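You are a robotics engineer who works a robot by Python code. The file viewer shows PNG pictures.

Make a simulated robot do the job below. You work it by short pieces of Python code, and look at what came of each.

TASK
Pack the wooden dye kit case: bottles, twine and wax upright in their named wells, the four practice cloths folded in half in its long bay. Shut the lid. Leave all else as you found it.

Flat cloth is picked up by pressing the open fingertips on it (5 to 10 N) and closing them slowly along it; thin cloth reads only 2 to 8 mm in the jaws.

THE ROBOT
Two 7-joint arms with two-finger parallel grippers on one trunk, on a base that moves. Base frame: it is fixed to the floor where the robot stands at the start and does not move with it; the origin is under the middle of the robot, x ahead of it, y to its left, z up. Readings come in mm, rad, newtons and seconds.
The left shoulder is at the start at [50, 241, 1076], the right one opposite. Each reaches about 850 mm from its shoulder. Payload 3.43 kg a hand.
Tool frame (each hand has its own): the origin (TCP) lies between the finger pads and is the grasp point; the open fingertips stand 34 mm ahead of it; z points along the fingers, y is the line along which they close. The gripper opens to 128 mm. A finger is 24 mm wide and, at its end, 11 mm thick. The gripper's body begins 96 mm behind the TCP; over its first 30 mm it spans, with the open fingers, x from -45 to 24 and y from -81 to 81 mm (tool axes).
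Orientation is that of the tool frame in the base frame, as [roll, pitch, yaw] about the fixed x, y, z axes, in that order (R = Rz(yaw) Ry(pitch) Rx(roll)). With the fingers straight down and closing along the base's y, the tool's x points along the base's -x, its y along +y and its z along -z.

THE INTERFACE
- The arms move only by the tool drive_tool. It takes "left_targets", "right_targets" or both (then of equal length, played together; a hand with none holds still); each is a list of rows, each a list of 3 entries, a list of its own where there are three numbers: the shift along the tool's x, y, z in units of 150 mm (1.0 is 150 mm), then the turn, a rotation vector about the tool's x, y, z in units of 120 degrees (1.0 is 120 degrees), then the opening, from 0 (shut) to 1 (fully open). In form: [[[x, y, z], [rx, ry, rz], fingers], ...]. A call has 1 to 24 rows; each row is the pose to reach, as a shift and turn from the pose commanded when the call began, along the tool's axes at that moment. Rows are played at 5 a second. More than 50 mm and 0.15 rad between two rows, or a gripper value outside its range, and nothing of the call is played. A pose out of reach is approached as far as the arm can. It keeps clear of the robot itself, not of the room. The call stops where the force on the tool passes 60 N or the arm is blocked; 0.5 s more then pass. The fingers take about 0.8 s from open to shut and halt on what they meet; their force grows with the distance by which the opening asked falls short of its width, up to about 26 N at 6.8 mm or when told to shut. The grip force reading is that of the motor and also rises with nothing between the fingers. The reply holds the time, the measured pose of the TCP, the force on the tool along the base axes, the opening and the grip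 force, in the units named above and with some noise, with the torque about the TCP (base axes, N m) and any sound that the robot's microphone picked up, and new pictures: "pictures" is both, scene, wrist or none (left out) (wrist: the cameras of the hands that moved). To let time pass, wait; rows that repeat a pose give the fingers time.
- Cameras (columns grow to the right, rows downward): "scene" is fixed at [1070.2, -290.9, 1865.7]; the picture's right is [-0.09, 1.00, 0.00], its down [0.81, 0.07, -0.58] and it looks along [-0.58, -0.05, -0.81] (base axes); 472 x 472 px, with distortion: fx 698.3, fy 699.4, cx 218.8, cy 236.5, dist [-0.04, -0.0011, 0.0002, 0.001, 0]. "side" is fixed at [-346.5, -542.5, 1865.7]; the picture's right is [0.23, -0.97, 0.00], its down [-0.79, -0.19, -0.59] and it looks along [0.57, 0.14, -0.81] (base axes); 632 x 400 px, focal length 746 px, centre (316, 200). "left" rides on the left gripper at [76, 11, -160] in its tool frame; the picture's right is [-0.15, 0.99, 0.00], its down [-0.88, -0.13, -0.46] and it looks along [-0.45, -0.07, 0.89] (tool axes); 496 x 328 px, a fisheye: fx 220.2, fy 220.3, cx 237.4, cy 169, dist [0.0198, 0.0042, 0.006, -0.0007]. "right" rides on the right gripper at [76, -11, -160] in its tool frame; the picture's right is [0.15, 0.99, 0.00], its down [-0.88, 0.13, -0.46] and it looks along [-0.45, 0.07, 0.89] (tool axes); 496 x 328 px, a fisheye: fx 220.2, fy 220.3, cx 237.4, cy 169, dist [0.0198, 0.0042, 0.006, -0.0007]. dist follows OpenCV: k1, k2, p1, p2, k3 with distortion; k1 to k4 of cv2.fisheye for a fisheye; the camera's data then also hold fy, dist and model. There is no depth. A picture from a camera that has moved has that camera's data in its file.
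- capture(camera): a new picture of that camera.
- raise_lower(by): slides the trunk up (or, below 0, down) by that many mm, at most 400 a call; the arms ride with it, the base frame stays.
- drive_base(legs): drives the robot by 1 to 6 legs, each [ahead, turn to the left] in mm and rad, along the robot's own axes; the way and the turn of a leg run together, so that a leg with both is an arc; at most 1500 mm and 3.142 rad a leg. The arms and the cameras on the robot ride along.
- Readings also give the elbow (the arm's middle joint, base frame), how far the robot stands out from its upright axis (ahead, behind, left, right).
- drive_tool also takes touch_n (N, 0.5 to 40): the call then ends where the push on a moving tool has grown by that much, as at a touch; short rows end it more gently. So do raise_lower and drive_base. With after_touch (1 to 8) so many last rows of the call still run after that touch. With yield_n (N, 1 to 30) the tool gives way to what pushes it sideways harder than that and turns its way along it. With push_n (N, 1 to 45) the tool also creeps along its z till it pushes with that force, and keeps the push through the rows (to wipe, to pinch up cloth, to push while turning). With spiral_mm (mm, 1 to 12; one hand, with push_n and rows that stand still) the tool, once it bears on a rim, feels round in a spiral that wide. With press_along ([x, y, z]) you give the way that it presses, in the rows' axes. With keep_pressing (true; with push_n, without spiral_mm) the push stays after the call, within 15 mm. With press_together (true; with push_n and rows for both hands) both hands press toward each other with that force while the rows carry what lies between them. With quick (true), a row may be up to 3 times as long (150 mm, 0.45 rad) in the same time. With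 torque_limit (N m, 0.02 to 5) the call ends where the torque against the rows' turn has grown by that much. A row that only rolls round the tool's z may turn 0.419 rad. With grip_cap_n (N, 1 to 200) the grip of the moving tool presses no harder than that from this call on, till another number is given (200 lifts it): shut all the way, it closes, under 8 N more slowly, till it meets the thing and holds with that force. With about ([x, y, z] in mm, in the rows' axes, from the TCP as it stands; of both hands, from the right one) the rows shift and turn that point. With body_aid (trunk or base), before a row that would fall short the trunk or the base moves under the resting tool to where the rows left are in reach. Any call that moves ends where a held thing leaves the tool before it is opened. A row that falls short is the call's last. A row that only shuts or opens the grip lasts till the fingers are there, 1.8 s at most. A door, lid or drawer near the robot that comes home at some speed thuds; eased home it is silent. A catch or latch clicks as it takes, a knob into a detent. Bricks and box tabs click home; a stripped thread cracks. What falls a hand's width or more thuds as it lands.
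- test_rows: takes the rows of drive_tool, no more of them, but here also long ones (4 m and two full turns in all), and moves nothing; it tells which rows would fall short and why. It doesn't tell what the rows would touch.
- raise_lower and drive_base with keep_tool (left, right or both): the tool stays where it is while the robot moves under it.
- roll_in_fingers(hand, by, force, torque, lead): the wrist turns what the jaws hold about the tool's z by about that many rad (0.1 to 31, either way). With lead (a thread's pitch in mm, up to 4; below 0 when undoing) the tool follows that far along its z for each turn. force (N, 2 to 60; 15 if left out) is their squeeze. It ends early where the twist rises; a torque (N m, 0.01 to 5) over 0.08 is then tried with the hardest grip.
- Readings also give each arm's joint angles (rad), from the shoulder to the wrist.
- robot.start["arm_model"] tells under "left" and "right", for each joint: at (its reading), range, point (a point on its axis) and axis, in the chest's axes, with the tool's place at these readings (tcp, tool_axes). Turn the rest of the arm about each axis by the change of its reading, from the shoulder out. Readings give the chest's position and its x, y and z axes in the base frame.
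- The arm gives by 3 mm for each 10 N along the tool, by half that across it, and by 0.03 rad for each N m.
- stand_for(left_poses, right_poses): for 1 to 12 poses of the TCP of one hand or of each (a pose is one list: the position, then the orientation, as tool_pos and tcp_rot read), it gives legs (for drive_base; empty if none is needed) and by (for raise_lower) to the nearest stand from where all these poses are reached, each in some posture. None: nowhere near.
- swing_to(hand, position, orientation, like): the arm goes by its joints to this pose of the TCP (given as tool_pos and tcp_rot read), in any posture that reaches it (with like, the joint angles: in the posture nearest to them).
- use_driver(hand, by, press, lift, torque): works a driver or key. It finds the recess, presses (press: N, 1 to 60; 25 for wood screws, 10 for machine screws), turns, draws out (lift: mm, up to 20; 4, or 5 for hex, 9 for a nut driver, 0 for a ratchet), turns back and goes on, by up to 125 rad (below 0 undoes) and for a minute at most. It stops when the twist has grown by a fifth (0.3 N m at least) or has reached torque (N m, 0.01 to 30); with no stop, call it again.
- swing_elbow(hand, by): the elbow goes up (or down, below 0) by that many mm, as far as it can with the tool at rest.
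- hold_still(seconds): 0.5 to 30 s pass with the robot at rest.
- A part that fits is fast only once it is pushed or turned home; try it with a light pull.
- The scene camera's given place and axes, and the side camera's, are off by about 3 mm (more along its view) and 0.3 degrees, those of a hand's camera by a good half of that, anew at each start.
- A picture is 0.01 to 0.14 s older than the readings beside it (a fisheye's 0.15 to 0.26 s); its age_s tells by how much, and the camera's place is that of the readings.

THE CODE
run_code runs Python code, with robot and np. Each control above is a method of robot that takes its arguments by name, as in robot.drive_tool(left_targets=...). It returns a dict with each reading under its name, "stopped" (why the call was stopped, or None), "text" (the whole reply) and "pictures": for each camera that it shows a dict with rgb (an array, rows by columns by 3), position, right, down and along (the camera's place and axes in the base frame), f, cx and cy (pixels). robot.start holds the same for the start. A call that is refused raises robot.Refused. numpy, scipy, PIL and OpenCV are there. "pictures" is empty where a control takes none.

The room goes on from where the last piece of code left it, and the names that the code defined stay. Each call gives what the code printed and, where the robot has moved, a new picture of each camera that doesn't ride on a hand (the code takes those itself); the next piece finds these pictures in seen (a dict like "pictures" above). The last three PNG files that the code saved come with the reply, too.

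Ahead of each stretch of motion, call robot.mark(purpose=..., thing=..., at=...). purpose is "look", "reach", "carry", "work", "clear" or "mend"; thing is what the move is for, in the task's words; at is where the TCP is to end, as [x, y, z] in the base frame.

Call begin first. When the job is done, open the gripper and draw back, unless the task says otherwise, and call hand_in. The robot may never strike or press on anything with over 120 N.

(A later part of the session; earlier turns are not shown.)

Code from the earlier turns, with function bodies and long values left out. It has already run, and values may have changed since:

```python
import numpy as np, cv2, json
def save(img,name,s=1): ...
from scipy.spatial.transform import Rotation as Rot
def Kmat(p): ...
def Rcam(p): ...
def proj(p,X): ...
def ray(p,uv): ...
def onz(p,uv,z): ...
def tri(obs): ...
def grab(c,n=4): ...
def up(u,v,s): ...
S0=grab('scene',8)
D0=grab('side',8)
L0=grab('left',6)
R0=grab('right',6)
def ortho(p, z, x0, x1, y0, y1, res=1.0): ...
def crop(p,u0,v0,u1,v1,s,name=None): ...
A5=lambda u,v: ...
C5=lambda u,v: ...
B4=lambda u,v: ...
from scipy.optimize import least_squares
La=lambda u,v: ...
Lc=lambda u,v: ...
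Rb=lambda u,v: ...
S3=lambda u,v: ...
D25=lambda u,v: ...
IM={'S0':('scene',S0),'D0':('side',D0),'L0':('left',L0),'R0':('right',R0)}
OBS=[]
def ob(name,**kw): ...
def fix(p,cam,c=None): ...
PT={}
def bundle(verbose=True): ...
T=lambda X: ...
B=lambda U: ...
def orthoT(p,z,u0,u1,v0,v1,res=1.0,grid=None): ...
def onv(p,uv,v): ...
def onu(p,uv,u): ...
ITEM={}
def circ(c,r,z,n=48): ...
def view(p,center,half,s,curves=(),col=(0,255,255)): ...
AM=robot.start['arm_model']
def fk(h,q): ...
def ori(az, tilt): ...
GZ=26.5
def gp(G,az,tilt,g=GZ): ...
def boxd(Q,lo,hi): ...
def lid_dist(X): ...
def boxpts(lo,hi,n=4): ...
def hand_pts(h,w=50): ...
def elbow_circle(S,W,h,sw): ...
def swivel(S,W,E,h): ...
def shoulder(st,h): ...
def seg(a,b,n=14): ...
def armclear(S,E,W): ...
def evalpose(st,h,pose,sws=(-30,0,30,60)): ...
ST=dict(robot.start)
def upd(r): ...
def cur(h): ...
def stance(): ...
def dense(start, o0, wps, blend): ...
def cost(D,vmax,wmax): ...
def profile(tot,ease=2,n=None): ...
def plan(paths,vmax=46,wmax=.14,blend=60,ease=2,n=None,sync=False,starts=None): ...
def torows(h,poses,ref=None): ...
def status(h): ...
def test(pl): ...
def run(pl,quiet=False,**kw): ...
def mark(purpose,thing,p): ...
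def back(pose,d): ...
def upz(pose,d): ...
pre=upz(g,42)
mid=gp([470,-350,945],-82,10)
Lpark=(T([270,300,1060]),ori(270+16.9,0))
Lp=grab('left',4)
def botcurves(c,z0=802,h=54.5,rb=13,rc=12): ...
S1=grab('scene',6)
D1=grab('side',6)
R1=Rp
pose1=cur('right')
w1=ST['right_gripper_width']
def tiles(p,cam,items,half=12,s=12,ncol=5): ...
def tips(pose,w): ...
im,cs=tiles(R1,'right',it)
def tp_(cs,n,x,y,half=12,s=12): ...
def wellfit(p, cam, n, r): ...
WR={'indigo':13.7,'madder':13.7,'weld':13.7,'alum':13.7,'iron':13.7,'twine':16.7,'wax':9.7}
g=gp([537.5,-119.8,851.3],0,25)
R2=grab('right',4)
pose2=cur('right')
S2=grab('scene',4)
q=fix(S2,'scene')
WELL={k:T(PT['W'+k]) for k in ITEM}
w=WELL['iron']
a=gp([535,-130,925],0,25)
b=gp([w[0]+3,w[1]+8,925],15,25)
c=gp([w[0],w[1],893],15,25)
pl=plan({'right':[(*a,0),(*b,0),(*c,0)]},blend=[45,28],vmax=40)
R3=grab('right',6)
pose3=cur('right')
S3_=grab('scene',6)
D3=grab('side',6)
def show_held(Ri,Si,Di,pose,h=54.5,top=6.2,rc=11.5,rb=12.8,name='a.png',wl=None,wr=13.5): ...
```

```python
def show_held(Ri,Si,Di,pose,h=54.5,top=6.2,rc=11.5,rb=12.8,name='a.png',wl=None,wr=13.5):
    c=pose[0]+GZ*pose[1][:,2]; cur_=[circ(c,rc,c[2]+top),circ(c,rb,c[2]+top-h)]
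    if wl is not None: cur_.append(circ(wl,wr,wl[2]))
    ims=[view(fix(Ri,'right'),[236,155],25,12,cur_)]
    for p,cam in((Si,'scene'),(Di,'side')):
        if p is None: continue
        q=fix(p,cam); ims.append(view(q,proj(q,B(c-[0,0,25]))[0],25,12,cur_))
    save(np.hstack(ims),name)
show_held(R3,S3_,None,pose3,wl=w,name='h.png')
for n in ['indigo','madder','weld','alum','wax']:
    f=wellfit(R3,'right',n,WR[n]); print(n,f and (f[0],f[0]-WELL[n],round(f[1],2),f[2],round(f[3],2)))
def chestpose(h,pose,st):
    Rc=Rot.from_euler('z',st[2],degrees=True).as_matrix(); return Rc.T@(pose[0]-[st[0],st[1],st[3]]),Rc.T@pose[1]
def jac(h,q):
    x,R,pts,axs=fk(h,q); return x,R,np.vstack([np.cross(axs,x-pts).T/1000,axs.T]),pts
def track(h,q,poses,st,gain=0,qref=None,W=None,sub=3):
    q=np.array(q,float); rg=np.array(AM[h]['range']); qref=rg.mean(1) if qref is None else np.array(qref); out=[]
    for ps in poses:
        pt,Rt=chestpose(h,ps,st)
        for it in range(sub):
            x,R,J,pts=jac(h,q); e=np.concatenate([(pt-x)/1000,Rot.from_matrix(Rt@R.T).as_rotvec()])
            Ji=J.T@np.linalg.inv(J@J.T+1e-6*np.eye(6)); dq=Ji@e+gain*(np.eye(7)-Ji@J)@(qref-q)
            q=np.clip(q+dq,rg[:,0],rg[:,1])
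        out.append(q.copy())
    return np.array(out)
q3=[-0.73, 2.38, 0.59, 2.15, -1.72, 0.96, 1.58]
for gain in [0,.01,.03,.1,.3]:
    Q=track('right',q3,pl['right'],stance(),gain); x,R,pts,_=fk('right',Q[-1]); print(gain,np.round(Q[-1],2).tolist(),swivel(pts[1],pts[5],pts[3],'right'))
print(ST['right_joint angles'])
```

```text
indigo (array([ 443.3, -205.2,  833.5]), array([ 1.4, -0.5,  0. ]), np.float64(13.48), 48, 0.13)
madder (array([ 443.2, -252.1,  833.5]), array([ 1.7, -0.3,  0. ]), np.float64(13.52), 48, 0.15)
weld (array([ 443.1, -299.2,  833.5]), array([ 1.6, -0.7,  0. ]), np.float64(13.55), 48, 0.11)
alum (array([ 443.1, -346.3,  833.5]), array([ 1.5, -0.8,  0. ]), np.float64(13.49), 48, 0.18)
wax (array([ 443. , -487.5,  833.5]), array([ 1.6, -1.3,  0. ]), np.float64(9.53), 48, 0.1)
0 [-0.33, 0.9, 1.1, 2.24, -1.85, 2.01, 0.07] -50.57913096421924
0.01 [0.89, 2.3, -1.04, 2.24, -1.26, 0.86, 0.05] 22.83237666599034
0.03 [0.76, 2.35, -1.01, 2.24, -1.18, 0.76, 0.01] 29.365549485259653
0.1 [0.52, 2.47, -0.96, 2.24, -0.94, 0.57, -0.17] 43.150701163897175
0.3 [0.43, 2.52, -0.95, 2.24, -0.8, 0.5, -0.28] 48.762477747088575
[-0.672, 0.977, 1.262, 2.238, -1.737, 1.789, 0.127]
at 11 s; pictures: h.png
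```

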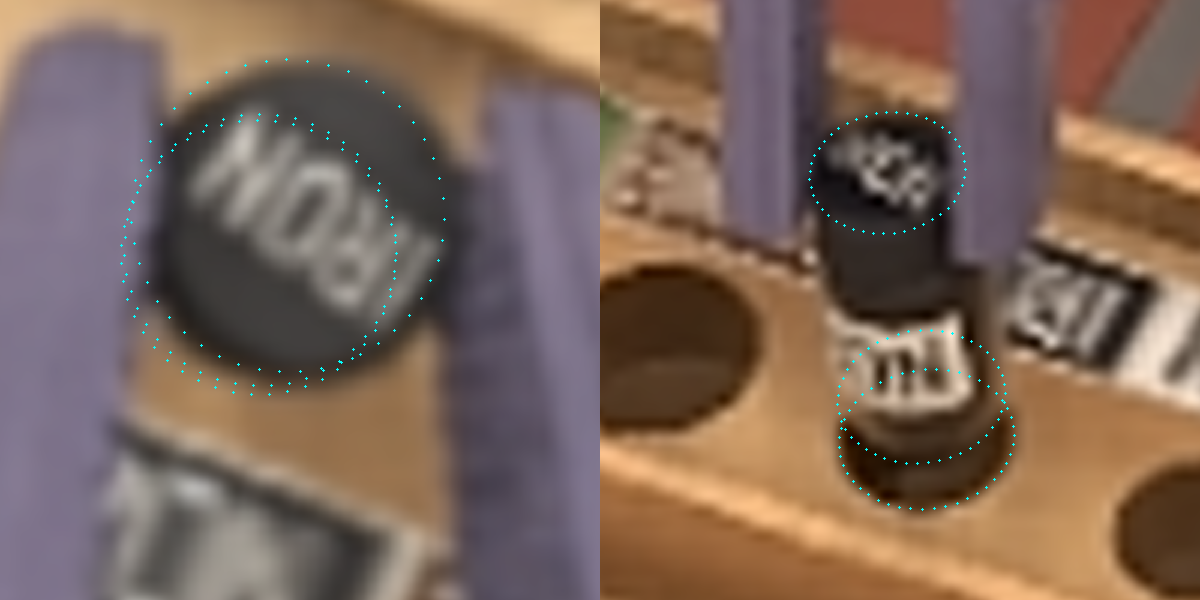

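```python
p,R=cur('right'); tgt=p+np.array([.4,.5,0]); 
rows=[(np.array([tgt[0],tgt[1],p[2]-d]),R,0) for d in (5,10,15,20,25,30,34,37.5)]
r=run({'right':rows},touch_n=7)
R4=grab('right',4); pose4=cur('right'); S4=grab('scene',4)
show_held(R4,S4,None,pose4,wl=w,name='h.png')
```

```text
t 12.7 stopped: None | stance [  -0.4    0.3   16.9 1077.2]
right tcp [ 431.3 -395.   881.1] G [ 442.3 -392.1  857.1] F [-0.3  3.1  6.5] w 22.7 grip 12.7 
    q [-0.7, 0.9, 1.18, 2.25, -1.82, 1.7, 0.08] elbow [  89.  -491.4  936. ] swivel -34 reach 298 armclear 307
    err [ 0.2 -0.4  1.8] [-0.13, -0.15, -0.08]
   >> ["right joints allow a turn about the tool's z of: [2.967, -3.142]"]
at 13 s; pictures: scene, side, h.png
```

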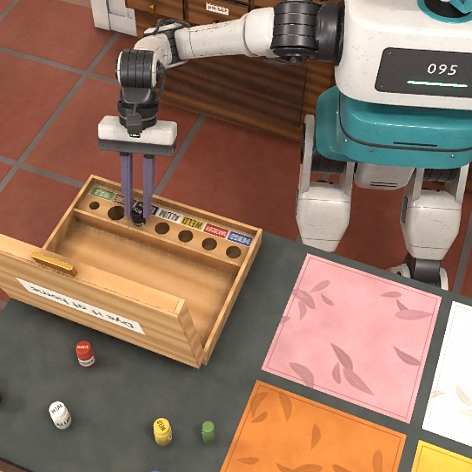

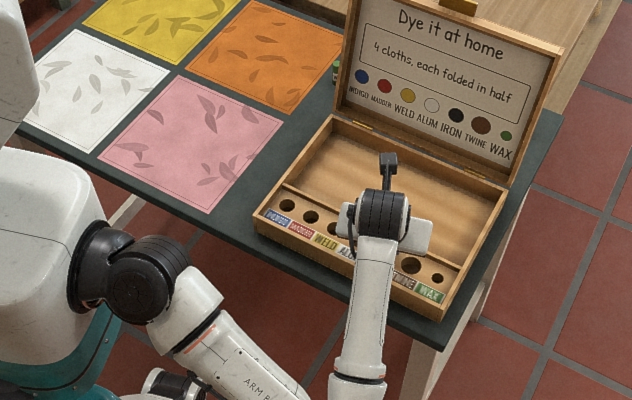

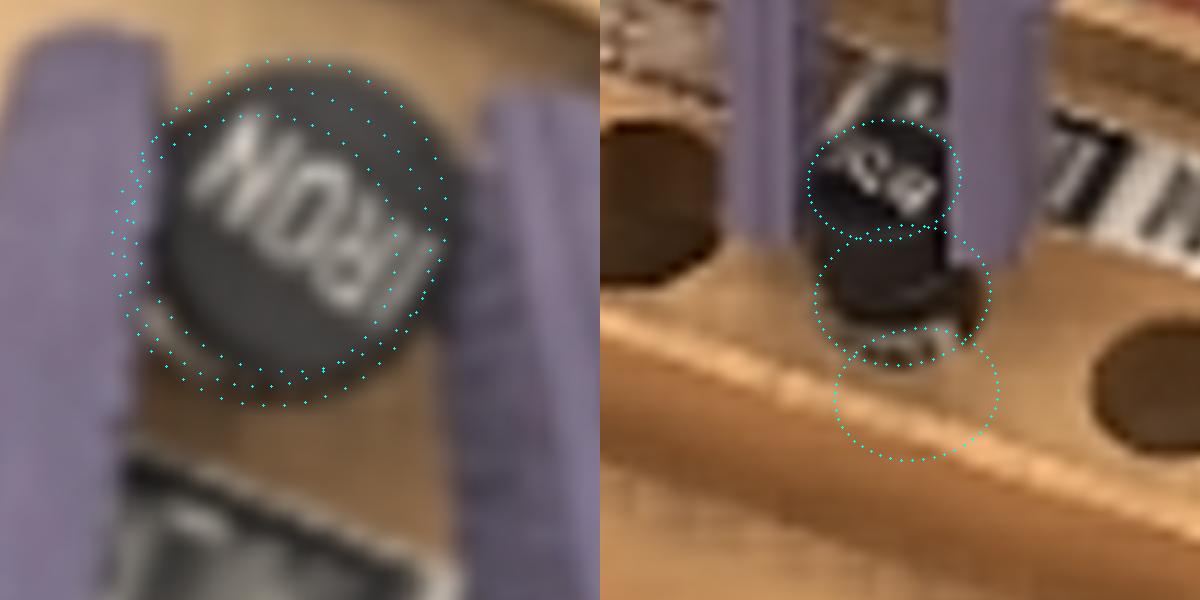

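```python
st0=(0,0,16.93,1077)
def pose_of(h,q,st):
    x,R,_,_=fk(h,q); Rc=Rot.from_euler('z',st[2],degrees=True).as_matrix(); return (Rc@x+[st[0],st[1],st[3]],Rc@R)
LOG=[]
qa=AM['right']['at']; qb=[-0.63, 2.35, 0.62, 2.14, -1.6, 1.03, 1.47]; qc=q3; qd=[-0.672, 0.977, 1.262, 2.238, -1.737, 1.789, 0.127]; qe=ST['right_joint angles']
p1=plan({'right':[(*mid,90),(*pre,52)],'left':[(*Lpark,100)]},blend=150,wmax=.143,starts={h:pose_of(h,AM[h]['at'],st0) for h in AM})
LOG.append(('right',qa,p1['right'],st0,qb)); LOG.append(('left',AM['left']['at'],p1['left'],st0,ST['left_joint angles']))
LOG.append(('right',qb,plan({'right':[(*g,38)]},vmax=16,ease=1,starts={'right':pose1})['right'],st0,qc))
LOG.append(('right',qc,pl['right'],st0,qd)); LOG.append(('right',qd,rows,st0,qe))
def densify(p0,poses,k):
    out=[]; a=p0
    for b in poses:
        rv=Rot.from_matrix(a[1].T@b[1]).as_rotvec()
        for t in np.arange(1,k+1)/k: out.append((a[0]+(b[0]-a[0])*t,a[1]@Rot.from_rotvec(rv*t).as_matrix()))
        a=b
    return out
def track(h,q,poses,st,gain=0,W=np.ones(7),lim=0,marg=.35,k=4):
    q=np.array(q,float); rg=np.array(AM[h]['range']); mid_=rg.mean(1); half=(rg[:,1]-rg[:,0])/2; out=[]
    for i,ps in enumerate(densify(pose_of(h,q,st),poses,k)):
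        pt,Rt=chestpose(h,ps,st)
        for it in range(2):
            x,R,J,pts=jac(h,q); e=np.concatenate([(pt-x)/1000,Rot.from_matrix(Rt@R.T).as_rotvec()])
            Wi=np.diag(1/np.asarray(W)); Ji=Wi@J.T@np.linalg.inv(J@Wi@J.T+1e-7*np.eye(6))
            gq=gain*(mid_-q)/half**2+lim*(np.maximum(0,rg[:,0]+marg-q)-np.maximum(0,q-rg[:,1]+marg))
            dq=Ji@e+((np.eye(7)-Ji@J)@gq/k if it==0 else 0)
            q=np.clip(q+dq,rg[:,0],rg[:,1])
        if i%k==k-1: out.append(q.copy())
    return np.array(out)
def swq(h,q):
    _,_,pts,_=fk(h,q); return swivel(pts[1],pts[5],pts[3],h)
print('actual',[round(swq(h,q1),1) for h,q0,ps,st,q1 in LOG], 'from',[round(swq(h,q0),1) for h,q0,ps,st,q1 in LOG])
for gain,lim in [(0,0),(.02,0),(.05,0),(.1,0),(.3,0),(0,.1),(0,.5),(0,1)]:
    res=[track(h,q0,ps,st,gain,lim=lim)[-1] for h,q0,ps,st,q1 in LOG]
    print(gain,lim,[round(swq(l[0],q),1) for l,q in zip(LOG,res)],[round(float(np.abs(q-l[4]).max()),2) for l,q in zip(LOG,res)])
```

```text
actual [np.float64(34.8), np.float64(-10.5), np.float64(37.0), np.float64(-36.6), np.float64(-34.4)] from [np.float64(23.4), np.float64(12.9), np.float64(34.8), np.float64(37.0), np.float64(-36.6)]
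0 0 [np.float64(38.3), np.float64(-11.9), np.float64(36.9), np.float64(-49.6), np.float64(-34.0)] [0.05, 0.07, 0.01, 0.32, 0.01]
0.02 0 [np.float64(39.2), np.float64(-12.5), np.float64(37.3), np.float64(-49.5), np.float64(-34.4)] [0.07, 0.1, 0.01, 0.32, 0.0]
0.05 0 [np.float64(40.2), np.float64(-13.3), np.float64(37.8), np.float64(-49.5), np.float64(-35.0)] [0.08, 0.15, 0.01, 0.32, 0.01]
0.1 0 [np.float64(41.6), np.float64(-14.4), np.float64(38.5), np.float64(-49.4), np.float64(-35.8)] [0.1, 0.2, 0.03, 0.31, 0.03]
0.3 0 [np.float64(44.5), np.float64(-16.7), np.float64(40.9), np.float64(20.0), np.float64(-38.1)] [0.15, 0.32, 0.06, 2.33, 0.08]
0 0.1 [np.float64(37.5), np.float64(-11.1), np.float64(36.1), np.float64(-48.8), np.float64(-33.1)] [0.04, 0.03, 0.02, 0.3, 0.03]
0 0.5 [np.float64(34.9), np.float64(-8.4), np.float64(33.5), np.float64(-45.3), np.float64(-31.0)] [0.01, 0.13, 0.06, 0.22, 0.08]
0 1 [np.float64(32.7), np.float64(-5.6), np.float64(31.2), np.float64(-39.7), np.float64(-29.8)] [0.04, 0.27, 0.1, 0.08, 0.11]
at 13 s; pictures: none, as the robot has not moved
```

```python
def ik(h,pose,st,sw,q0):
    pt,Rt=chestpose(h,pose,st); rg=np.array(AM[h]['range'])
    def f(q):
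        x,R,pts,_=fk(h,q)
        return np.concatenate([(x-pt)/200,Rot.from_matrix(Rt@R.T).as_rotvec(),[np.radians((swivel(pts[1],pts[5],pts[3],h)-sw+180)%360-180)*.3]])
    s=least_squares(f,np.clip(q0,rg[:,0]+.01,rg[:,1]-.01),bounds=(rg[:,0],rg[:,1])); return s.x,np.abs(s.fun).max()
def armpts(h,q,st):
    _,_,pts,_=fk(h,q); Rc=Rot.from_euler('z',st[2],degrees=True).as_matrix(); return (pts@Rc.T+[st[0],st[1],st[3]])[[1,3,5]]
def sim(h,q,poses,st,k=2):
    Q=track(h,q,poses,st,lim=.15,k=k); rg=np.array(AM[h]['range'])
    cl=[armclear(*armpts(h,x,st)) for x in Q]; hc=[lid_dist(p+hand_pts(h,max(o,26))@R.T).min() for p,R,o in poses]
    mg=np.minimum(Q-rg[:,0],rg[:,1]-Q); err=max(np.linalg.norm(pose_of(h,x,st)[0]-p[0]) for x,p in zip(Q,poses))
    sw=[swq(h,x) for x in Q]
    return Q,'n=%d arm %.0f hand %.0f lim %.2f(j%d) sw %.0f..%.0f end %.0f err %.0f'%(len(poses),min(cl),min(hc),mg.min(),mg.min(0).argmin()+1,min(sw),max(sw),sw[-1],err)
PK={'twine':(90,20),'alum':(100,25),'madder':(160,40),'weld':(120,30),'indigo':(100,30),'wax':(122,32)}
def over(k,azw,o=0):
    az,t=PK[k]; c=ITEM[k]; w=WELL[k]
    ub=max(c[0]+5,815)
    v1=c[1]*.8+w[1]*.2; v2=c[1]*.3+w[1]*.7
    return [(*gp([c[0]+(18 if k=='madder' else 0),c[1],925],az,t),o),(*gp([ub,v1,1225],az*.7+azw*.3,t),o),(*gp([570,v2,1225],az*.2+azw*.8,t),o),(*gp([w[0]+2,w[1],950],azw,t),o),(*gp([w[0],w[1],893],azw,t),o)]
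def simall(st,azw,sw0,order=('twine','alum','madder','weld','indigo','wax')):
    h='right'; q=None; prev=None
    for k in order:
        az,t=PK[k]; g_=gp([*ITEM[k][:2],851],az,t)
        if q is None:
            q,e=ik(h,g_,st,sw0,[.7,2,-.8,1.8,-1,1,0]); print('  start',np.round(q,2).tolist(),round(e,3))
        else:
            wp=over(k,azw,45); w=WELL[prev]; t0=PK[prev][1]
            wp=[(*gp([w[0],w[1],940],azw,t0),45),(*gp([570,w[1]*.7+ITEM[k][1]*.3,1185],azw*.8+az*.2,t0),45),(wp[1][0]-[0,0,40],wp[1][1],45),wp[0],(*g_,45)]
            ps=plan({h:wp},blend=[40,110,110,30],starts={h:pose_of(h,q,st)})[h]; Q,s=sim(h,q,ps,st); q=Q[-1]; print('  to  ',k,s)
        ps=plan({h:over(k,azw)},blend=[40,110,110,30],starts={h:pose_of(h,q,st)})[h]; Q,s=sim(h,q,ps,st); q=Q[-1]; print('  from',k,s); prev=k
for st,azw,sw0 in [((480,-850,95,1225),95,50),((480,-850,95,1225),125,50),((420,-830,85,1225),110,50)]:
    print(st,azw,sw0); simall(st,azw,sw0)
```

```text
(480, -850, 95, 1225) 95 50
  start [-0.55, 2.09, -0.27, 2.31, -2.46, 0.54, 1.56] 0.0
  from twine n=23 arm 56 hand 35 lim 0.00(j1) sw 27..72 end 27 err 183
  to   alum n=23 arm 59 hand 32 lim 0.00(j1) sw -8..27 end 24 err 123
  from alum n=23 arm 59 hand 32 lim 0.00(j1) sw -1..31 end 26 err 197
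  to   madder n=23 arm 91 hand 13 lim 0.00(j1) sw -12..32 end 32 err 131
  from madder n=22 arm 77 hand 10 lim 0.00(j1) sw 17..50 end 29 err 245
  to   weld n=24 arm 74 hand 21 lim 0.00(j1) sw 2..40 end 40 err 172
  from weld n=22 arm 73 hand 21 lim 0.00(j1) sw 22..44 end 27 err 215
  to   indigo n=25 arm 94 hand 44 lim 0.00(j1) sw 2..43 end 43 err 165
  from indigo n=23 arm 76 hand 72 lim 0.00(j1) sw 19..45 end 28 err 260
  to   wax n=24 arm 76 hand 6 lim 0.00(j1) sw 1..44 end 44 err 209
  from wax n=25 arm 88 hand -3 lim 0.00(j1) sw 20..51 end 24 err 223
(480, -850, 95, 1225) 125 50
  start [-0.55, 2.09, -0.27, 2.31, -2.46, 0.54, 1.56] 0.0
  from twine n=23 arm 25 hand 36 lim 0.00(j2) sw 41..72 end 41 err 160
  to   alum n=24 arm 38 hand 33 lim 0.00(j1) sw -8..40 end 24 err 80
  from alum n=22 arm 59 hand 35 lim 0.00(j1) sw -3..31 end 28 err 149
  to   madder n=22 arm 88 hand 13 lim 0.00(j1) sw -9..32 end 32 err 82
  from madder n=22 arm -39 hand 10 lim 0.00(j1) sw 16..56 end 40 err 197
  to   weld n=22 arm 2 hand 3 lim 0.00(j1) sw 3..39 end 19 err 210
  from weld n=24 arm 69 hand 25 lim 0.00(j1) sw -5..30 end 30 err 160
  to   indigo n=23 arm 70 hand 56 lim 0.00(j1) sw 5..37 end 37 err 139
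  from indigo n=23 arm 55 hand 75 lim 0.00(j1) sw 5..37 end 31 err 216
  to   wax n=23 arm 56 hand 8 lim 0.00(j1) sw -4..31 end 9 err 321
  from wax n=28 arm 76 hand 6 lim 0.00(j1) sw -9..27 end 27 err 203
(420, -830, 85, 1225) 110 50
  start [-0.68, 2.14, -0.1, 2.15, -2.2, 0.42, 1.2] 0.0
  from twine n=23 arm 56 hand 36 lim 0.00(j1) sw 23..73 end 25 err 156
  to   alum n=23 arm 60 hand 33 lim 0.00(j1) sw -4..31 end 31 err 97
  from alum n=22 arm 60 hand 33 lim 0.00(j1) sw 11..34 end 27 err 178
  to   madder n=23 arm 93 hand 13 lim 0.00(j1) sw -6..38 end 38 err 123
  from madder n=22 arm -2 hand 11 lim 0.00(j1) sw 31..54 end 31 err 218
  to   weld n=23 arm 56 hand 22 lim 0.00(j1) sw -1..30 end 9 err 305
  from weld n=26 arm 80 hand 24 lim 0.00(j1) sw -5..28 end 28 err 196
  to   indigo n=24 arm 80 hand 42 lim 0.00(j1) sw 2..28 end 22 err 255
  from indigo n=25 arm 60 hand 74 lim 0.00(j1) sw 1..28 end 28 err 255
  to   wax n=24 arm 60 hand -5 lim 0.00(j1) sw -4..28 end 3 err 387
  from wax n=29 arm 96 hand 4 lim 0.00(j1) sw -8..26 end 26 err 266
at 13 s; pictures: none, as the robot has not moved
```

```python
QN=[2.0,.8,-1.4,1.8,-1.1,1.3,0]
def simall(st,azw,sw0,order=('twine','alum','madder','weld','indigo','wax')):
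    h='right'; q=None; prev=None
    for k in order:
        az,t=PK[k]; g_=gp([*ITEM[k][:2],851],az,t)
        if q is None:
            q,e=ik(h,g_,st,sw0,QN); print('  start',np.round(q,2).tolist(),round(e,3))
        else:
            wp=over(k,azw,45); w=WELL[prev]; t0=PK[prev][1]
            wp=[(*gp([w[0],w[1],940],azw,t0),45),(*gp([570,w[1]*.7+ITEM[k][1]*.3,1185],azw*.8+az*.2,t0),45),(wp[1][0]-[0,0,40],wp[1][1],45),wp[0],(*g_,45)]
            ps=plan({h:wp},blend=[40,110,110,30],starts={h:pose_of(h,q,st)})[h]; Q,s=sim(h,q,ps,st); q=Q[-1]; print('  to  ',k,s)
        ps=plan({h:over(k,azw)},blend=[40,110,110,30],starts={h:pose_of(h,q,st)})[h]; Q,s=sim(h,q,ps,st); q=Q[-1]; print('  from',k,s,np.round(q,1).tolist()); prev=k
for st,azw,sw0 in [((480,-850,95,1225),95,25),((480,-850,95,1225),125,25),((420,-830,80,1225),110,25),((470,-860,70,1225),110,25)]:
    print(st,azw,sw0); simall(st,azw,sw0)
```

```text
(480, -850, 95, 1225) 95 25
  start [-0.07, 1.72, -0.54, 2.31, -2.27, 0.83, 1.11] 0.0
  from twine n=23 arm 56 hand 35 lim 0.00(j1) sw 20..50 end 24 err 179 [-1.2, 2.6, 1.1, 2.1, -2.0, 1.2, 2.0]
  to   alum n=23 arm 59 hand 32 lim 0.00(j1) sw -8..24 end 24 err 127
  from alum n=23 arm 59 hand 32 lim 0.00(j1) sw -1..31 end 26 err 197 [-1.2, 2.6, 1.0, 1.9, -2.0, 1.1, 1.9]
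  to   madder n=23 arm 91 hand 13 lim 0.00(j1) sw -12..32 end 32 err 131
  from madder n=22 arm 77 hand 10 lim 0.00(j1) sw 17..50 end 29 err 245 [-1.2, 2.6, 1.0, 1.8, -2.3, 1.1, 2.0]
  to   weld n=24 arm 74 hand 21 lim 0.00(j1) sw 2..40 end 40 err 172
  from weld n=22 arm 73 hand 21 lim 0.00(j1) sw 22..44 end 27 err 215 [-1.2, 2.6, 1.0, 1.8, -2.1, 1.1, 1.9]
  to   indigo n=25 arm 94 hand 44 lim 0.00(j1) sw 2..43 end 43 err 165
  from indigo n=23 arm 76 hand 72 lim 0.00(j1) sw 19..45 end 28 err 260 [-1.2, 2.6, 1.0, 1.5, -1.9, 0.9, 1.6]
  to   wax n=24 arm 76 hand 6 lim 0.00(j1) sw 1..44 end 44 err 209
  from wax n=25 arm 88 hand -3 lim 0.00(j1) sw 20..51 end 24 err 223 [-1.2, 2.6, 1.1, 2.4, -2.2, 1.5, 2.5]
(480, -850, 95, 1225) 125 25
  start [-0.07, 1.72, -0.54, 2.31, -2.27, 0.83, 1.11] 0.0
  from twine n=23 arm 56 hand 36 lim 0.00(j1) sw 24..50 end 26 err 139 [-1.2, 2.6, 1.0, 2.1, -2.0, 0.9, 1.4]
  to   alum n=22 arm 59 hand 33 lim 0.00(j1) sw -8..26 end 24 err 80
  from alum n=22 arm 59 hand 35 lim 0.00(j1) sw -3..31 end 28 err 149 [-1.2, 2.6, 1.0, 1.9, -2.0, 0.8, 1.2]
  to   madder n=22 arm 88 hand 13 lim 0.00(j1) sw -9..32 end 32 err 82
  from madder n=22 arm -39 hand 10 lim 0.00(j1) sw 16..56 end 40 err 197 [-1.2, 2.6, 0.7, 1.8, 0.6, -0.5, -1.4]
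  to   weld n=22 arm 2 hand 3 lim 0.00(j1) sw 3..39 end 19 err 210
  from weld n=24 arm 69 hand 25 lim 0.00(j1) sw -5..30 end 30 err 160 [-1.2, 2.6, 0.9, 1.8, 1.1, -0.7, -1.9]
  to   indigo n=23 arm 70 hand 56 lim 0.00(j1) sw 5..37 end 37 err 139
  from indigo n=23 arm 55 hand 75 lim 0.00(j1) sw 5..37 end 31 err 216 [-1.2, 2.6, 0.9, 1.5, 1.4, -0.6, -2.3]
  to   wax n=23 arm 56 hand 8 lim 0.00(j1) sw -4..31 end 9 err 321
  from wax n=28 arm 76 hand 6 lim 0.00(j1) sw -9..27 end 27 err 203 [-1.2, 2.6, 1.0, 2.4, 0.7, -1.1, -1.2]
(420, -830, 80, 1225) 110 25
  start [2.03, 1.27, -2.57, 2.09, -2.04, 0.76, 0.82] 0.002
  from twine n=23 arm 56 hand 36 lim 0.03(j3) sw -3..47 end 47 err 0 [2.0, -0.1, -2.3, 2.0, -1.8, 0.7, 1.6]
  to   alum n=21 arm 59 hand 33 lim 0.21(j3) sw 12..47 end 29 err 0
  from alum n=23 arm 59 hand 32 lim 0.23(j3) sw 9..43 end 43 err 0 [1.9, -0.0, -2.3, 1.7, -1.8, 0.7, 1.4]
  to   madder n=21 arm 99 hand 13 lim 0.31(j3) sw 2..43 end 19 err 0
  from madder n=23 arm 80 hand 17 lim 0.29(j3) sw -0..43 end 39 err 0 [1.8, 0.0, -2.3, 1.6, -2.3, 0.6, 1.6]
  to   weld n=21 arm 69 hand 22 lim 0.30(j3) sw 16..43 end 22 err 0
  from weld n=23 arm 69 hand 22 lim 0.18(j3) sw 15..52 end 51 err 0 [2.0, -0.1, -2.4, 1.6, -1.8, 0.5, 1.4]
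  to   indigo n=22 arm 75 hand 60 lim 0.20(j3) sw 20..51 end 26 err 0
  from indigo n=24 arm 87 hand 73 lim 0.23(j3) sw 19..46 end 46 err 0 [1.8, -0.1, -2.3, 1.1, -1.4, 0.6, 0.8]
  to   wax n=21 arm 12 hand 7 lim 0.00(j1) sw -125..45 end 6 err 1053
  from wax n=37 arm 106 hand -13 lim 0.00(j1) sw 0..77 end 77 err 775 [0.0, 2.6, 1.3, 2.5, 2.9, 1.9, 1.8]
(470, -860, 70, 1225) 110 25
  start [1.76, 0.82, -2.24, 1.92, -1.96, 0.79, 0.93] 0.0
  from twine n=23 arm 56 hand 36 lim 0.07(j2) sw 13..44 end 44 err 0 [2.0, -0.3, -2.2, 1.6, -1.6, 0.7, 1.3]
  to   alum n=21 arm 59 hand 33 lim 0.10(j2) sw 17..43 end 27 err 0
  from alum n=23 arm 59 hand 32 lim 0.06(j2) sw 16..39 end 39 err 0 [1.8, -0.3, -2.2, 1.3, -1.5, 0.7, 1.0]
  to   madder n=21 arm 99 hand 13 lim 0.08(j2) sw -0..39 end 3 err 0
  from madder n=23 arm 69 hand 17 lim 0.04(j2) sw -2..39 end 38 err 0 [1.7, -0.4, -2.2, 1.1, -1.8, 0.5, 1.1]
  to   weld n=21 arm 65 hand 22 lim 0.00(j1) sw 7..163 end 67 err 1170
  from weld n=46 arm 313 hand -13 lim 0.00(j1) sw 43..67 end 49 err 1165 [-1.2, -0.4, -2.2, 0.0, -2.4, -2.0, 3.0]
  to   indigo n=39 arm 147 hand 60 lim 0.00(j1) sw -160..144 end 67 err 1224
  from indigo n=48 arm 341 hand -13 lim 0.00(j1) sw 67..67 end 67 err 1199 [-1.2, -0.4, -2.6, 0.0, -2.9, -2.0, 3.0]
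  to   wax n=41 arm 341 hand 7 lim 0.00(j1) sw 67..67 end 67 err 1213
  from wax n=48 arm 95 hand -13 lim 0.00(j1) sw -113..67 end -113 err 1186 [0.8, -0.4, 2.6, 2.5, 2.9, -2.0, 0.5]
at 13 s; pictures: none, as the robot has not moved
```

```python
import time
PK={'twine':(85,12),'alum':(95,22),'madder':(165,42),'weld':(125,30),'indigo':(100,30),'wax':(135,33)}
def over(k,azw,o=0):
    az,t=PK[k]; c=ITEM[k]; w=WELL[k]
    ub=max(c[0]+5,825)
    v1=c[1]*.85+w[1]*.15; v2=c[1]*.3+w[1]*.7
    return [(*gp([c[0]+{'madder':24,'wax':14,'weld':6}.get(k,0),c[1],925],az,t),o),(*gp([ub,v1,1230],az*.8+azw*.2,t),o),(*gp([570,v2,1230],az*.2+azw*.8,t),o),(*gp([w[0]+2,w[1],950],azw,t),o),(*gp([w[0],w[1],893],azw,t),o)]
def backto(prev,k,azw,o=48):
    az,t=PK[k]; wp=over(k,azw,o); w=WELL[prev]; t0=PK[prev][1]
    return [(*gp([w[0],w[1],940],azw,t0),o),(*gp([570,w[1]*.7+ITEM[k][1]*.3,1190],azw*.8+az*.2,t0*.7+t*.3),o),(wp[1][0]-[0,0,40],wp[1][1],o),wp[0],(*gp([*ITEM[k][:2],851],az,t),o)]
def simq(st,azw,sw0,order,verbose=False):
    h='right'; q=None; prev=None; allq=[]; cl=[]
    rg=np.array(AM[h]['range'])
    for k in order:
        az,t=PK[k]; g_=gp([*ITEM[k][:2],851],az,t); legs=[]
        if q is None: q,e=ik(h,g_,st,sw0,[1.9,1,-2.2,1.9,-1.9,.8,.9])
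        else: legs.append(('to',backto(prev,k,azw)))
        legs.append(('from',over(k,azw)))
        for nm,wp in legs:
            ps=plan({h:wp},blend=[40,110,110,30],starts={h:pose_of(h,q,st)})[h]
            if verbose: Q,s=sim(h,q,ps,st); print(nm,k,s,np.round(Q[-1],1).tolist())
            else: Q=track(h,q,ps,st,lim=.15,k=1)
            q=Q[-1]; allq+=list(Q); cl+=[armclear(*armpts(h,x,st)) for x in Q]
            if np.linalg.norm(pose_of(h,q,st)[0]-ps[-1][0])>5: return 'fail '+nm+' '+k
        prev=k
    Q=np.array(allq); mg=np.minimum(Q-rg[:,0],rg[:,1]-Q).min(0)
    return 'arm %.0f margins %s q2max %.2f q4min %.2f q6min %.2f'%(min(cl),np.round(mg,2).tolist(),Q[:,1].max(),Q[:,3].min(),Q[:,5].min())
t0=time.time()
order=('twine','alum','madder','weld','indigo','wax')
for st in [(520,-840,80,1225),(560,-840,80,1225),(560,-840,90,1225),(600,-840,85,1225),(500,-820,85,1225),(560,-820,72,1225)]:
    for azw in (95,115):
        print(st,azw,simq(st,azw,25,order))
print(time.time()-t0)
```

```text
(520, -840, 80, 1225) 95 fail from madder
(520, -840, 80, 1225) 115 fail to wax
(560, -840, 80, 1225) 95 fail from twine
(560, -840, 80, 1225) 115 fail from indigo
(560, -840, 90, 1225) 95 fail from wax
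(560, -840, 90, 1225) 115 arm 46 margins [0.37, 0.0, 0.15, 0.16, 0.66, 0.34, 0.73] q2max 1.25 q4min 0.63 q6min 0.50
(600, -840, 85, 1225) 95 fail from twine
(600, -840, 85, 1225) 115 fail from twine
(500, -820, 85, 1225) 95 fail from wax
(500, -820, 85, 1225) 115 arm 46 margins [0.34, 0.07, 0.09, 0.21, 0.54, 0.31, 0.65] q2max 1.29 q4min 0.48 q6min 0.45
(560, -820, 72, 1225) 95 fail from twine
(560, -820, 72, 1225) 115 fail from twine
2.3471503257751465
at 13 s; pictures: none, as the robot has not moved
```

```python
def score(st,azw,sw0,order):
    h='right'; q=None; prev=None; allq=[]; cl=[]; ch=[]
    rg=np.array(AM[h]['range'])
    for k in order:
        az,t=PK[k]; g_=gp([*ITEM[k][:2],851],az,t); legs=[]
        if q is None: q,e=ik(h,g_,st,sw0,[1.9,1,-2.2,1.9,-1.9,.8,.9])
        else: legs.append(('to',backto(prev,k,azw)))
        legs.append(('from',over(k,azw)))
        for nm,wp in legs:
            ps=plan({h:wp},blend=[40,110,110,30],starts={h:pose_of(h,q,st)})[h]
            Q=track(h,q,ps,st,lim=.15,k=1)
            q=Q[-1]; allq+=list(Q); cl+=[armclear(*armpts(h,x,st)) for x in Q]; ch+=[fk(h,x)[2][5][0] for x in Q if abs(fk(h,x)[2][5][1])<220 and fk(h,x)[2][5][2]<100]
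            if np.linalg.norm(pose_of(h,q,st)[0]-ps[-1][0])>5: return -9,None
        prev=k
    Q=np.array(allq); mg=np.minimum(Q-rg[:,0],rg[:,1]-Q).min(0)
    terms=[min(cl)/45,mg[1]/.2,mg[2]/.2,mg[3]/.15,(1.45-Q[:,1].max())/.25,(Q[:,3].min()-.3)/.3,Q[:,5].min()/.45,(min(ch)-190)/40]
    return min(terms)+.05*np.minimum(terms,1.5).mean(),np.round(terms,2).tolist()
rng=np.random.default_rng(0); res=[]; t0=time.time()
while time.time()-t0<40:
    st=(rng.uniform(440,620),rng.uniform(-880,-790),rng.uniform(80,110),1225); azw=rng.uniform(95,150); sw0=rng.uniform(0,35)
    s,tm=score(st,azw,sw0,order); res.append((s,np.round(st),round(azw),round(sw0),tm))
res.sort(key=lambda x:-x[0])
for x in res[:10]: print(x)
print(len(res))
```

```text
(np.float64(0.6229722276967158), array([ 596., -852.,   95., 1225.]), 128, 25, [0.67, 0.68, 0.67, 0.77, 0.58, 1.59, 1.03, 1.68])
(np.float64(0.5959857221248301), array([ 562., -830.,   92., 1225.]), 129, 21, [0.56, 0.82, 0.98, 0.66, 0.55, 1.72, 1.03, 1.09])
(np.float64(0.3791355222873465), array([ 516., -801.,   83., 1225.]), 134, 28, [0.65, 0.66, 0.34, 1.07, 1.0, 1.17, 0.53, 0.58])
(np.float64(0.33363331272315877), array([ 588., -845.,   94., 1225.]), 140, 24, [0.29, 1.27, 0.82, 0.73, 0.62, 1.63, 0.8, 1.98])
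(np.float64(0.21495377263752796), array([ 577., -825.,   90., 1225.]), 134, 17, [0.17, 0.85, 1.46, 0.69, 0.81, 1.68, 1.14, 1.16])
(np.float64(0.2116658086428758), array([ 521., -843.,   89., 1225.]), 108, 23, [1.03, 0.17, 0.74, 1.4, 0.57, 0.45, 1.15, 0.76])
(np.float64(0.20306063567894062), array([ 591., -836.,   94., 1225.]), 109, 5, [0.16, 0.58, 2.53, 0.5, 0.41, 1.93, 1.32, 0.8])
(np.float64(0.09246664551611986), array([ 574., -803.,   84., 1225.]), 134, 29, [0.6, 0.05, 0.68, 0.74, 1.24, 1.61, 0.86, 0.48])
(np.float64(0.0785528124460635), array([ 588., -827.,   94., 1225.]), 109, 3, [0.04, 0.6, 2.6, 0.29, 0.29, 2.17, 1.33, 0.57])
(np.float64(0.07439496463333792), array([ 560., -821.,   83., 1225.]), 127, 26, [0.78, 0.03, 1.13, 1.35, 1.51, 0.49, 1.04, 0.61])
124
at 13 s; pictures: none, as the robot has not moved
```

```python
Sf=fix(S0,'scene'); Bs=lambda u,v:(up(u,v,5)[0]+280,up(u,v,5)[1])
def mirror(p,a,b):
    o=np.array(p['position']); d1=ray(p,a); d2=ray(p,b); M=np.array([1,-1,1.])
    A=np.stack([d1,-d2*M],1); t=np.linalg.lstsq(A,o*M-o,rcond=None)[0]; X=o+d1*t[0]; return X,np.linalg.norm(X-(o+d2*t[1])*M).round(1)
for n,a,b in [('seam inner',(352,1012),(637,1037)),('seam outer',(95,996),(900,1052)),('low seam inner',(297,1200),(650,1230)),('low seam outer',(113,1191),(838,1246)),('shell top',(112,975),(897,1025)),('pelvis vent',(458,913),(586,920))]:
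    print(n,*mirror(Sf,Bs(*a),Bs(*b)))
o=np.array(Sf['position'])
for n,a,x in [('skirt bottom',(690,840),140),('pelvis bottom',(520,947),100)]:
    d=ray(Sf,Bs(*a)); print(n,o+d*(x-o[0])/d[0])
L1=Lp
crop(L1,230,0,440,80,6,'a.png'); crop(R3,0,140,170,290,7,'b.png')
```

```text
seam inner [ 11.6 -67.5 565. ] 2.3
seam outer [  15.6 -190.   568.4] 0.4
low seam inner [ 73.6 -84.6 495.5] 2.1
low seam outer [  77.7 -173.3  497.7] 1.2
shell top [  16.2 -183.6  585.6] 2.5
pelvis vent [  5.  -29.3 634.1] 0.9
skirt bottom [140.   18.4 842.8]
pelvis bottom [100.  -23.  724.8]
at 13 s; pictures: a.png, b.png
```

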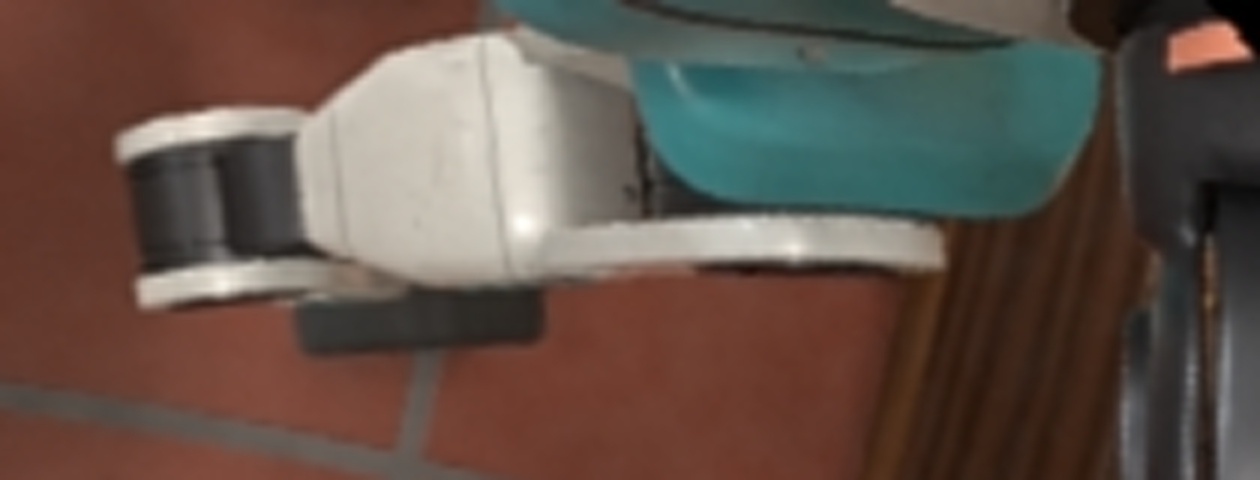

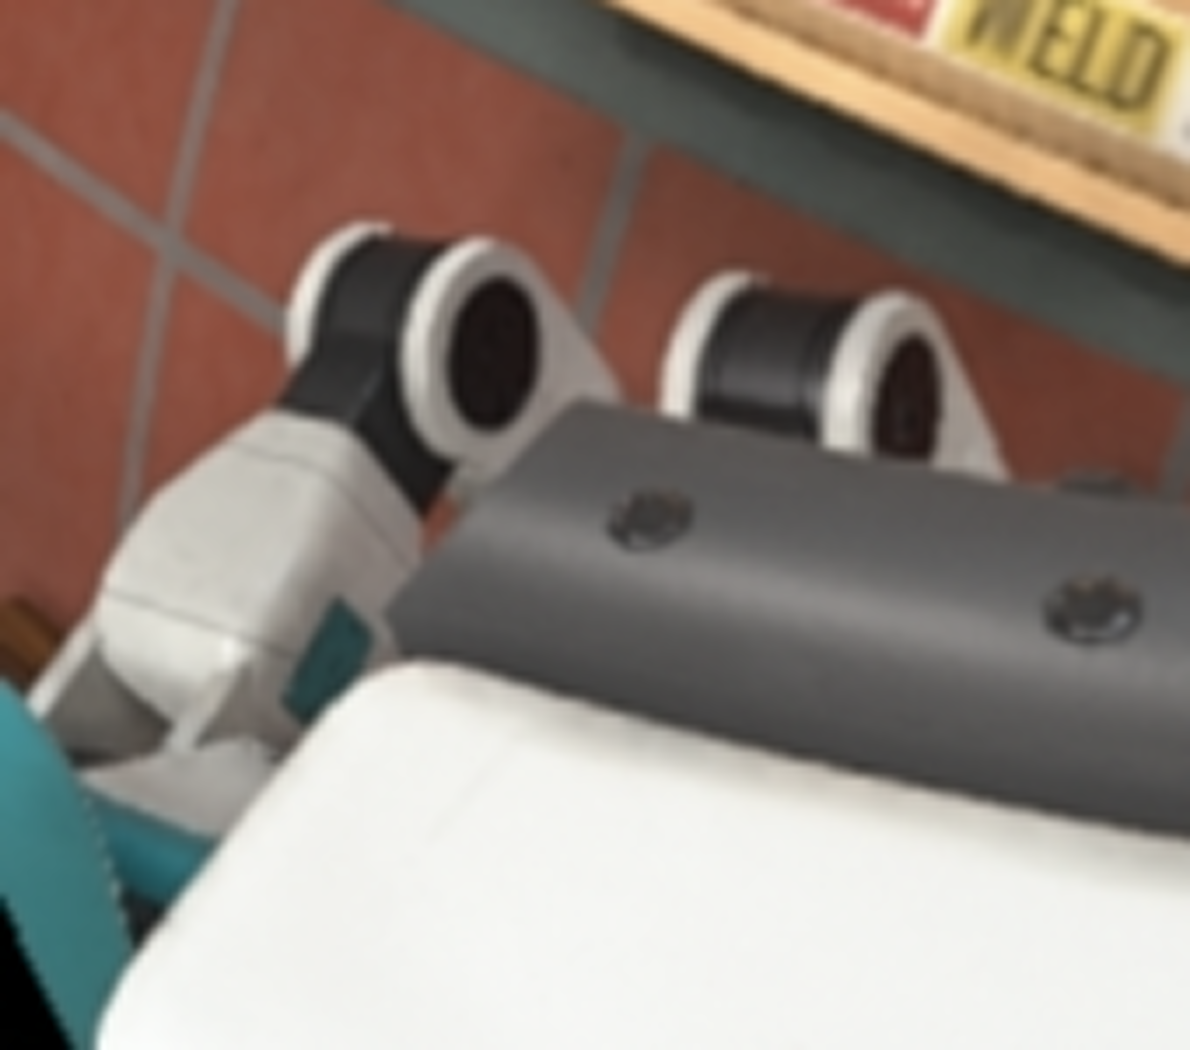

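```python
L1f=fix(L1,'left'); Lq=lambda u,v:(up(u,v,6)[0]+230,up(u,v,6)[1])
def ony(p,uv,y):
    o=np.array(p['position']); d=ray(p,uv); return o+d*(y-o[1])/d[1]
M=np.array([1,-1,1.])
def mirrorcam(p):
    return np.array(p['position'])*M
def mtri(p1,uv1,p2,uv2):
    o1=np.array(p1['position']); d1=ray(p1,uv1); o2=np.array(p2['position'])*M; d2=ray(p2,uv2)*M
    t=np.linalg.lstsq(np.stack([d1,-d2],1),o2-o1,rcond=None)[0]; return (o1+d1*t[0]+o2+d2*t[1])/2, np.linalg.norm(o1+d1*t[0]-o2-d2*t[1]).round()
print('seam outer',mtri(L1f,Lq(512,275),Sf,Bs(95,996)))
print('flap front outer',mtri(L1f,Lq(700,195),Sf,Bs(200,760)))
print('flap front inner',mtri(L1f,Lq(637,70),Sf,Bs(310,803)))
print('flap rear outer',mtri(L1f,Lq(1040,205),Sf,Bs(200,480)))
print('plate rear',mtri(L1f,Lq(942,245),Sf,Bs(148,578)))
print('side screw',mtri(L1f,Lq(812,52),Sf,Bs(284,563)))
R3f=fix(R3,'right'); Rq=lambda u,v:(up(u,v,7)[0],up(u,v,7)[1]+140)
print('right knee centre',tri([(R3f,Rq(908,400)),(fix(R0,'right'),Rb(780,45))]))
print('corner screw',tri([(Sf,Bs(323,704)),(fix(D0,'side'),(up(427,1125,4)[0],up(427,1125,4)[1]+60))]), tri([(Sf,Bs(284,563)),(fix(D0,'side'),(up(304,1310,4)[0],up(304,1310,4)[1]+60))]))
print('table legs',T(onz(fix(R0,'right'),up(510,826-656,2),0)),T(onz(L1f,up(400,820-656,2),0)),T(onz(fix(L0,'left'),up(608,214,2),0)),T(onz(fix(L0,'left'),up(283,172,2),0)))
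```

```text
seam outer (array([ 35.3, 190. , 592.6]), np.float64(4.0))
flap front outer (array([ -4.2, 160.5, 714.3]), np.float64(6.0))
flap front inner (array([ 16.2, 111. , 712.9]), np.float64(5.0))
flap rear outer (array([-147.5,  161.8,  748.7]), np.float64(0.0))
plate rear (array([-130.4,  179.2,  701.3]), np.float64(3.0))
side screw (array([ 47.1, 143.6, 886.6]), np.float64(1.0))
right knee centre (array([ 139.4, -173.6,  371.8]), [3.1, 3.1])
corner screw (array([  60.5, -119.8,  822.1]), [0.1, 0.1]) (array([ -19.9, -122.5,  829.1]), [13.6, 13.6])
table legs [ 390.1 -522.6    0. ] [372.9 407.    0. ] [387.1 408.7   0. ] [ 390.  -494.4    0. ]
at 13 s; pictures: none, as the robot has not moved
```

```python
def hand_pts(h,w=50):
    cy=11 if h=='left' else -11; hs=max(65,w/2+17)
    return np.vstack([boxpts([-12,-w/2-11,-10],[12,w/2+11,34]),boxpts([-13,-w/2-20,-96],[13,w/2+20,-10]),boxpts([-45,-20,-135],[0,20,-96]),boxpts([-26,-hs,-150],[26,hs,-96]),boxpts([-42,-42,-200],[42,42,-150]),boxpts([40,cy-22,-200],[102,cy+22,-148])])
HP={h:hand_pts(h,44) for h in AM}
def best_pick(st,h,k,azs,ts):
    S=shoulder(st,h); out=[]
    for az in azs:
        for t in ts:
            p,R=gp([*ITEM[k][:2],851],az,t); W=p-236*R[:,2]; d=np.linalg.norm(W-S)
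            if d>600: continue
            hc=lid_dist(p+HP[h]@R.T).min(); ac=min(armclear(S,elbow_circle(S,W,h,sw),W) for sw in(-10,25))
            out.append((min((605-d)/25,hc/18,ac/30)-max(0,t-30)*.004,az,t,int(d),int(hc),int(ac)))
    return max(out) if out else None
for st in [(190,-100,-35,1076),(190,-60,-45,1076),(190,-20,-55,1076),(190,40,-55,1076),(190,-80,-55,1076),(210,-60,-55,1076)]:
    print(st,shoulder(st,'left'))
    for k in ['twine','alum','madder','weld','indigo','wax']:
        print('   ',k,best_pick(st,'left',k,range(-150,10,5),range(20,76,5)))
```

```text
(190, -100, -35, 1076) [ 369.2   68.7 1076. ]
    twine (np.float64(1.1290614238019963), -90, 75, 569, 75, 39)
    alum (np.float64(3.1478378070998634), -95, 65, 522, 73, 100)
    madder (np.float64(0.2828443855099697), -140, 45, 581, 6, 20)
    weld (np.float64(3.885132395867951), -110, 50, 497, 71, 170)
    indigo (np.float64(6.410826613855324), -70, 75, 438, 118, 207)
    wax (np.float64(4.257396299173095), -130, 35, 498, 78, 159)
(190, -60, -45, 1076) [ 395.8   75.1 1076. ]
    twine (np.float64(1.5235697578832754), -90, 75, 550, 75, 51)
    alum (np.float64(3.6910931548251775), -95, 75, 508, 78, 116)
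    madder (np.float64(0.4363304482287231), -150, 45, 592, 9, 16)
    weld (np.float64(3.9472769871689652), -120, 45, 499, 72, 163)
    indigo (np.float64(6.807361226631622), -75, 70, 428, 125, 214)
    wax (np.float64(4.447351509547964), -135, 35, 483, 80, 158)
(190, -20, -55, 1076) [ 416.1   77.3 1076. ]
    twine (np.float64(1.9146583302107991), -95, 70, 551, 85, 62)
    alum (np.float64(3.8098500601790235), -100, 65, 502, 82, 118)
    madder (np.float64(0.48704828447574516), -150, 40, 569, 9, 22)
    weld (np.float64(4.024012509648505), -130, 40, 501, 73, 154)
    indigo (np.float64(7.101735957481142), -80, 65, 423, 131, 217)
    wax (np.float64(4.526681222841224), -140, 35, 475, 81, 157)
(190, 40, -55, 1076) [ 416.1  137.3 1076. ]
    twine (np.float64(1.2898203120039153), -85, 75, 555, 61, 44)
    alum (np.float64(3.4762605563649194), -95, 70, 511, 75, 109)
    madder (np.float64(0.38463000890320476), -145, 40, 594, 7, 17)
    weld (np.float64(3.9472769871689652), -120, 45, 496, 72, 163)
    indigo (np.float64(7.029893824408833), -75, 75, 418, 129, 221)
    wax (np.float64(4.524715503527939), -140, 35, 491, 81, 157)
(190, -80, -55, 1076) [ 416.1   17.3 1076. ]
    twine (np.float64(2.2406624970154367), -100, 75, 544, 98, 73)
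    alum (np.float64(4.243853610968247), -100, 75, 494, 88, 134)
    madder (np.float64(0.48704828447574516), -150, 40, 535, 9, 27)
    weld (np.float64(4.0937314397396065), -135, 40, 501, 74, 157)
    indigo (np.float64(7.029893824408833), -75, 75, 420, 129, 221)
    wax (np.float64(4.547099616153479), -145, 40, 489, 82, 176)
(210, -60, -55, 1076) [ 436.1   37.3 1076. ]
    twine (np.float64(2.5511364449546363), -100, 75, 536, 98, 84)
    alum (np.float64(4.386439438075768), -105, 65, 491, 92, 135)
    madder (np.float64(0.48704828447574516), -150, 40, 530, 9, 38)
    weld (np.float64(4.174429819253547), -140, 40, 497, 75, 161)
    indigo (np.float64(7.324723442898873), -80, 70, 412, 134, 226)
    wax (np.float64(4.547651505489244), -150, 40, 481, 82, 175)
at 13 s; pictures: none, as the robot has not moved
```

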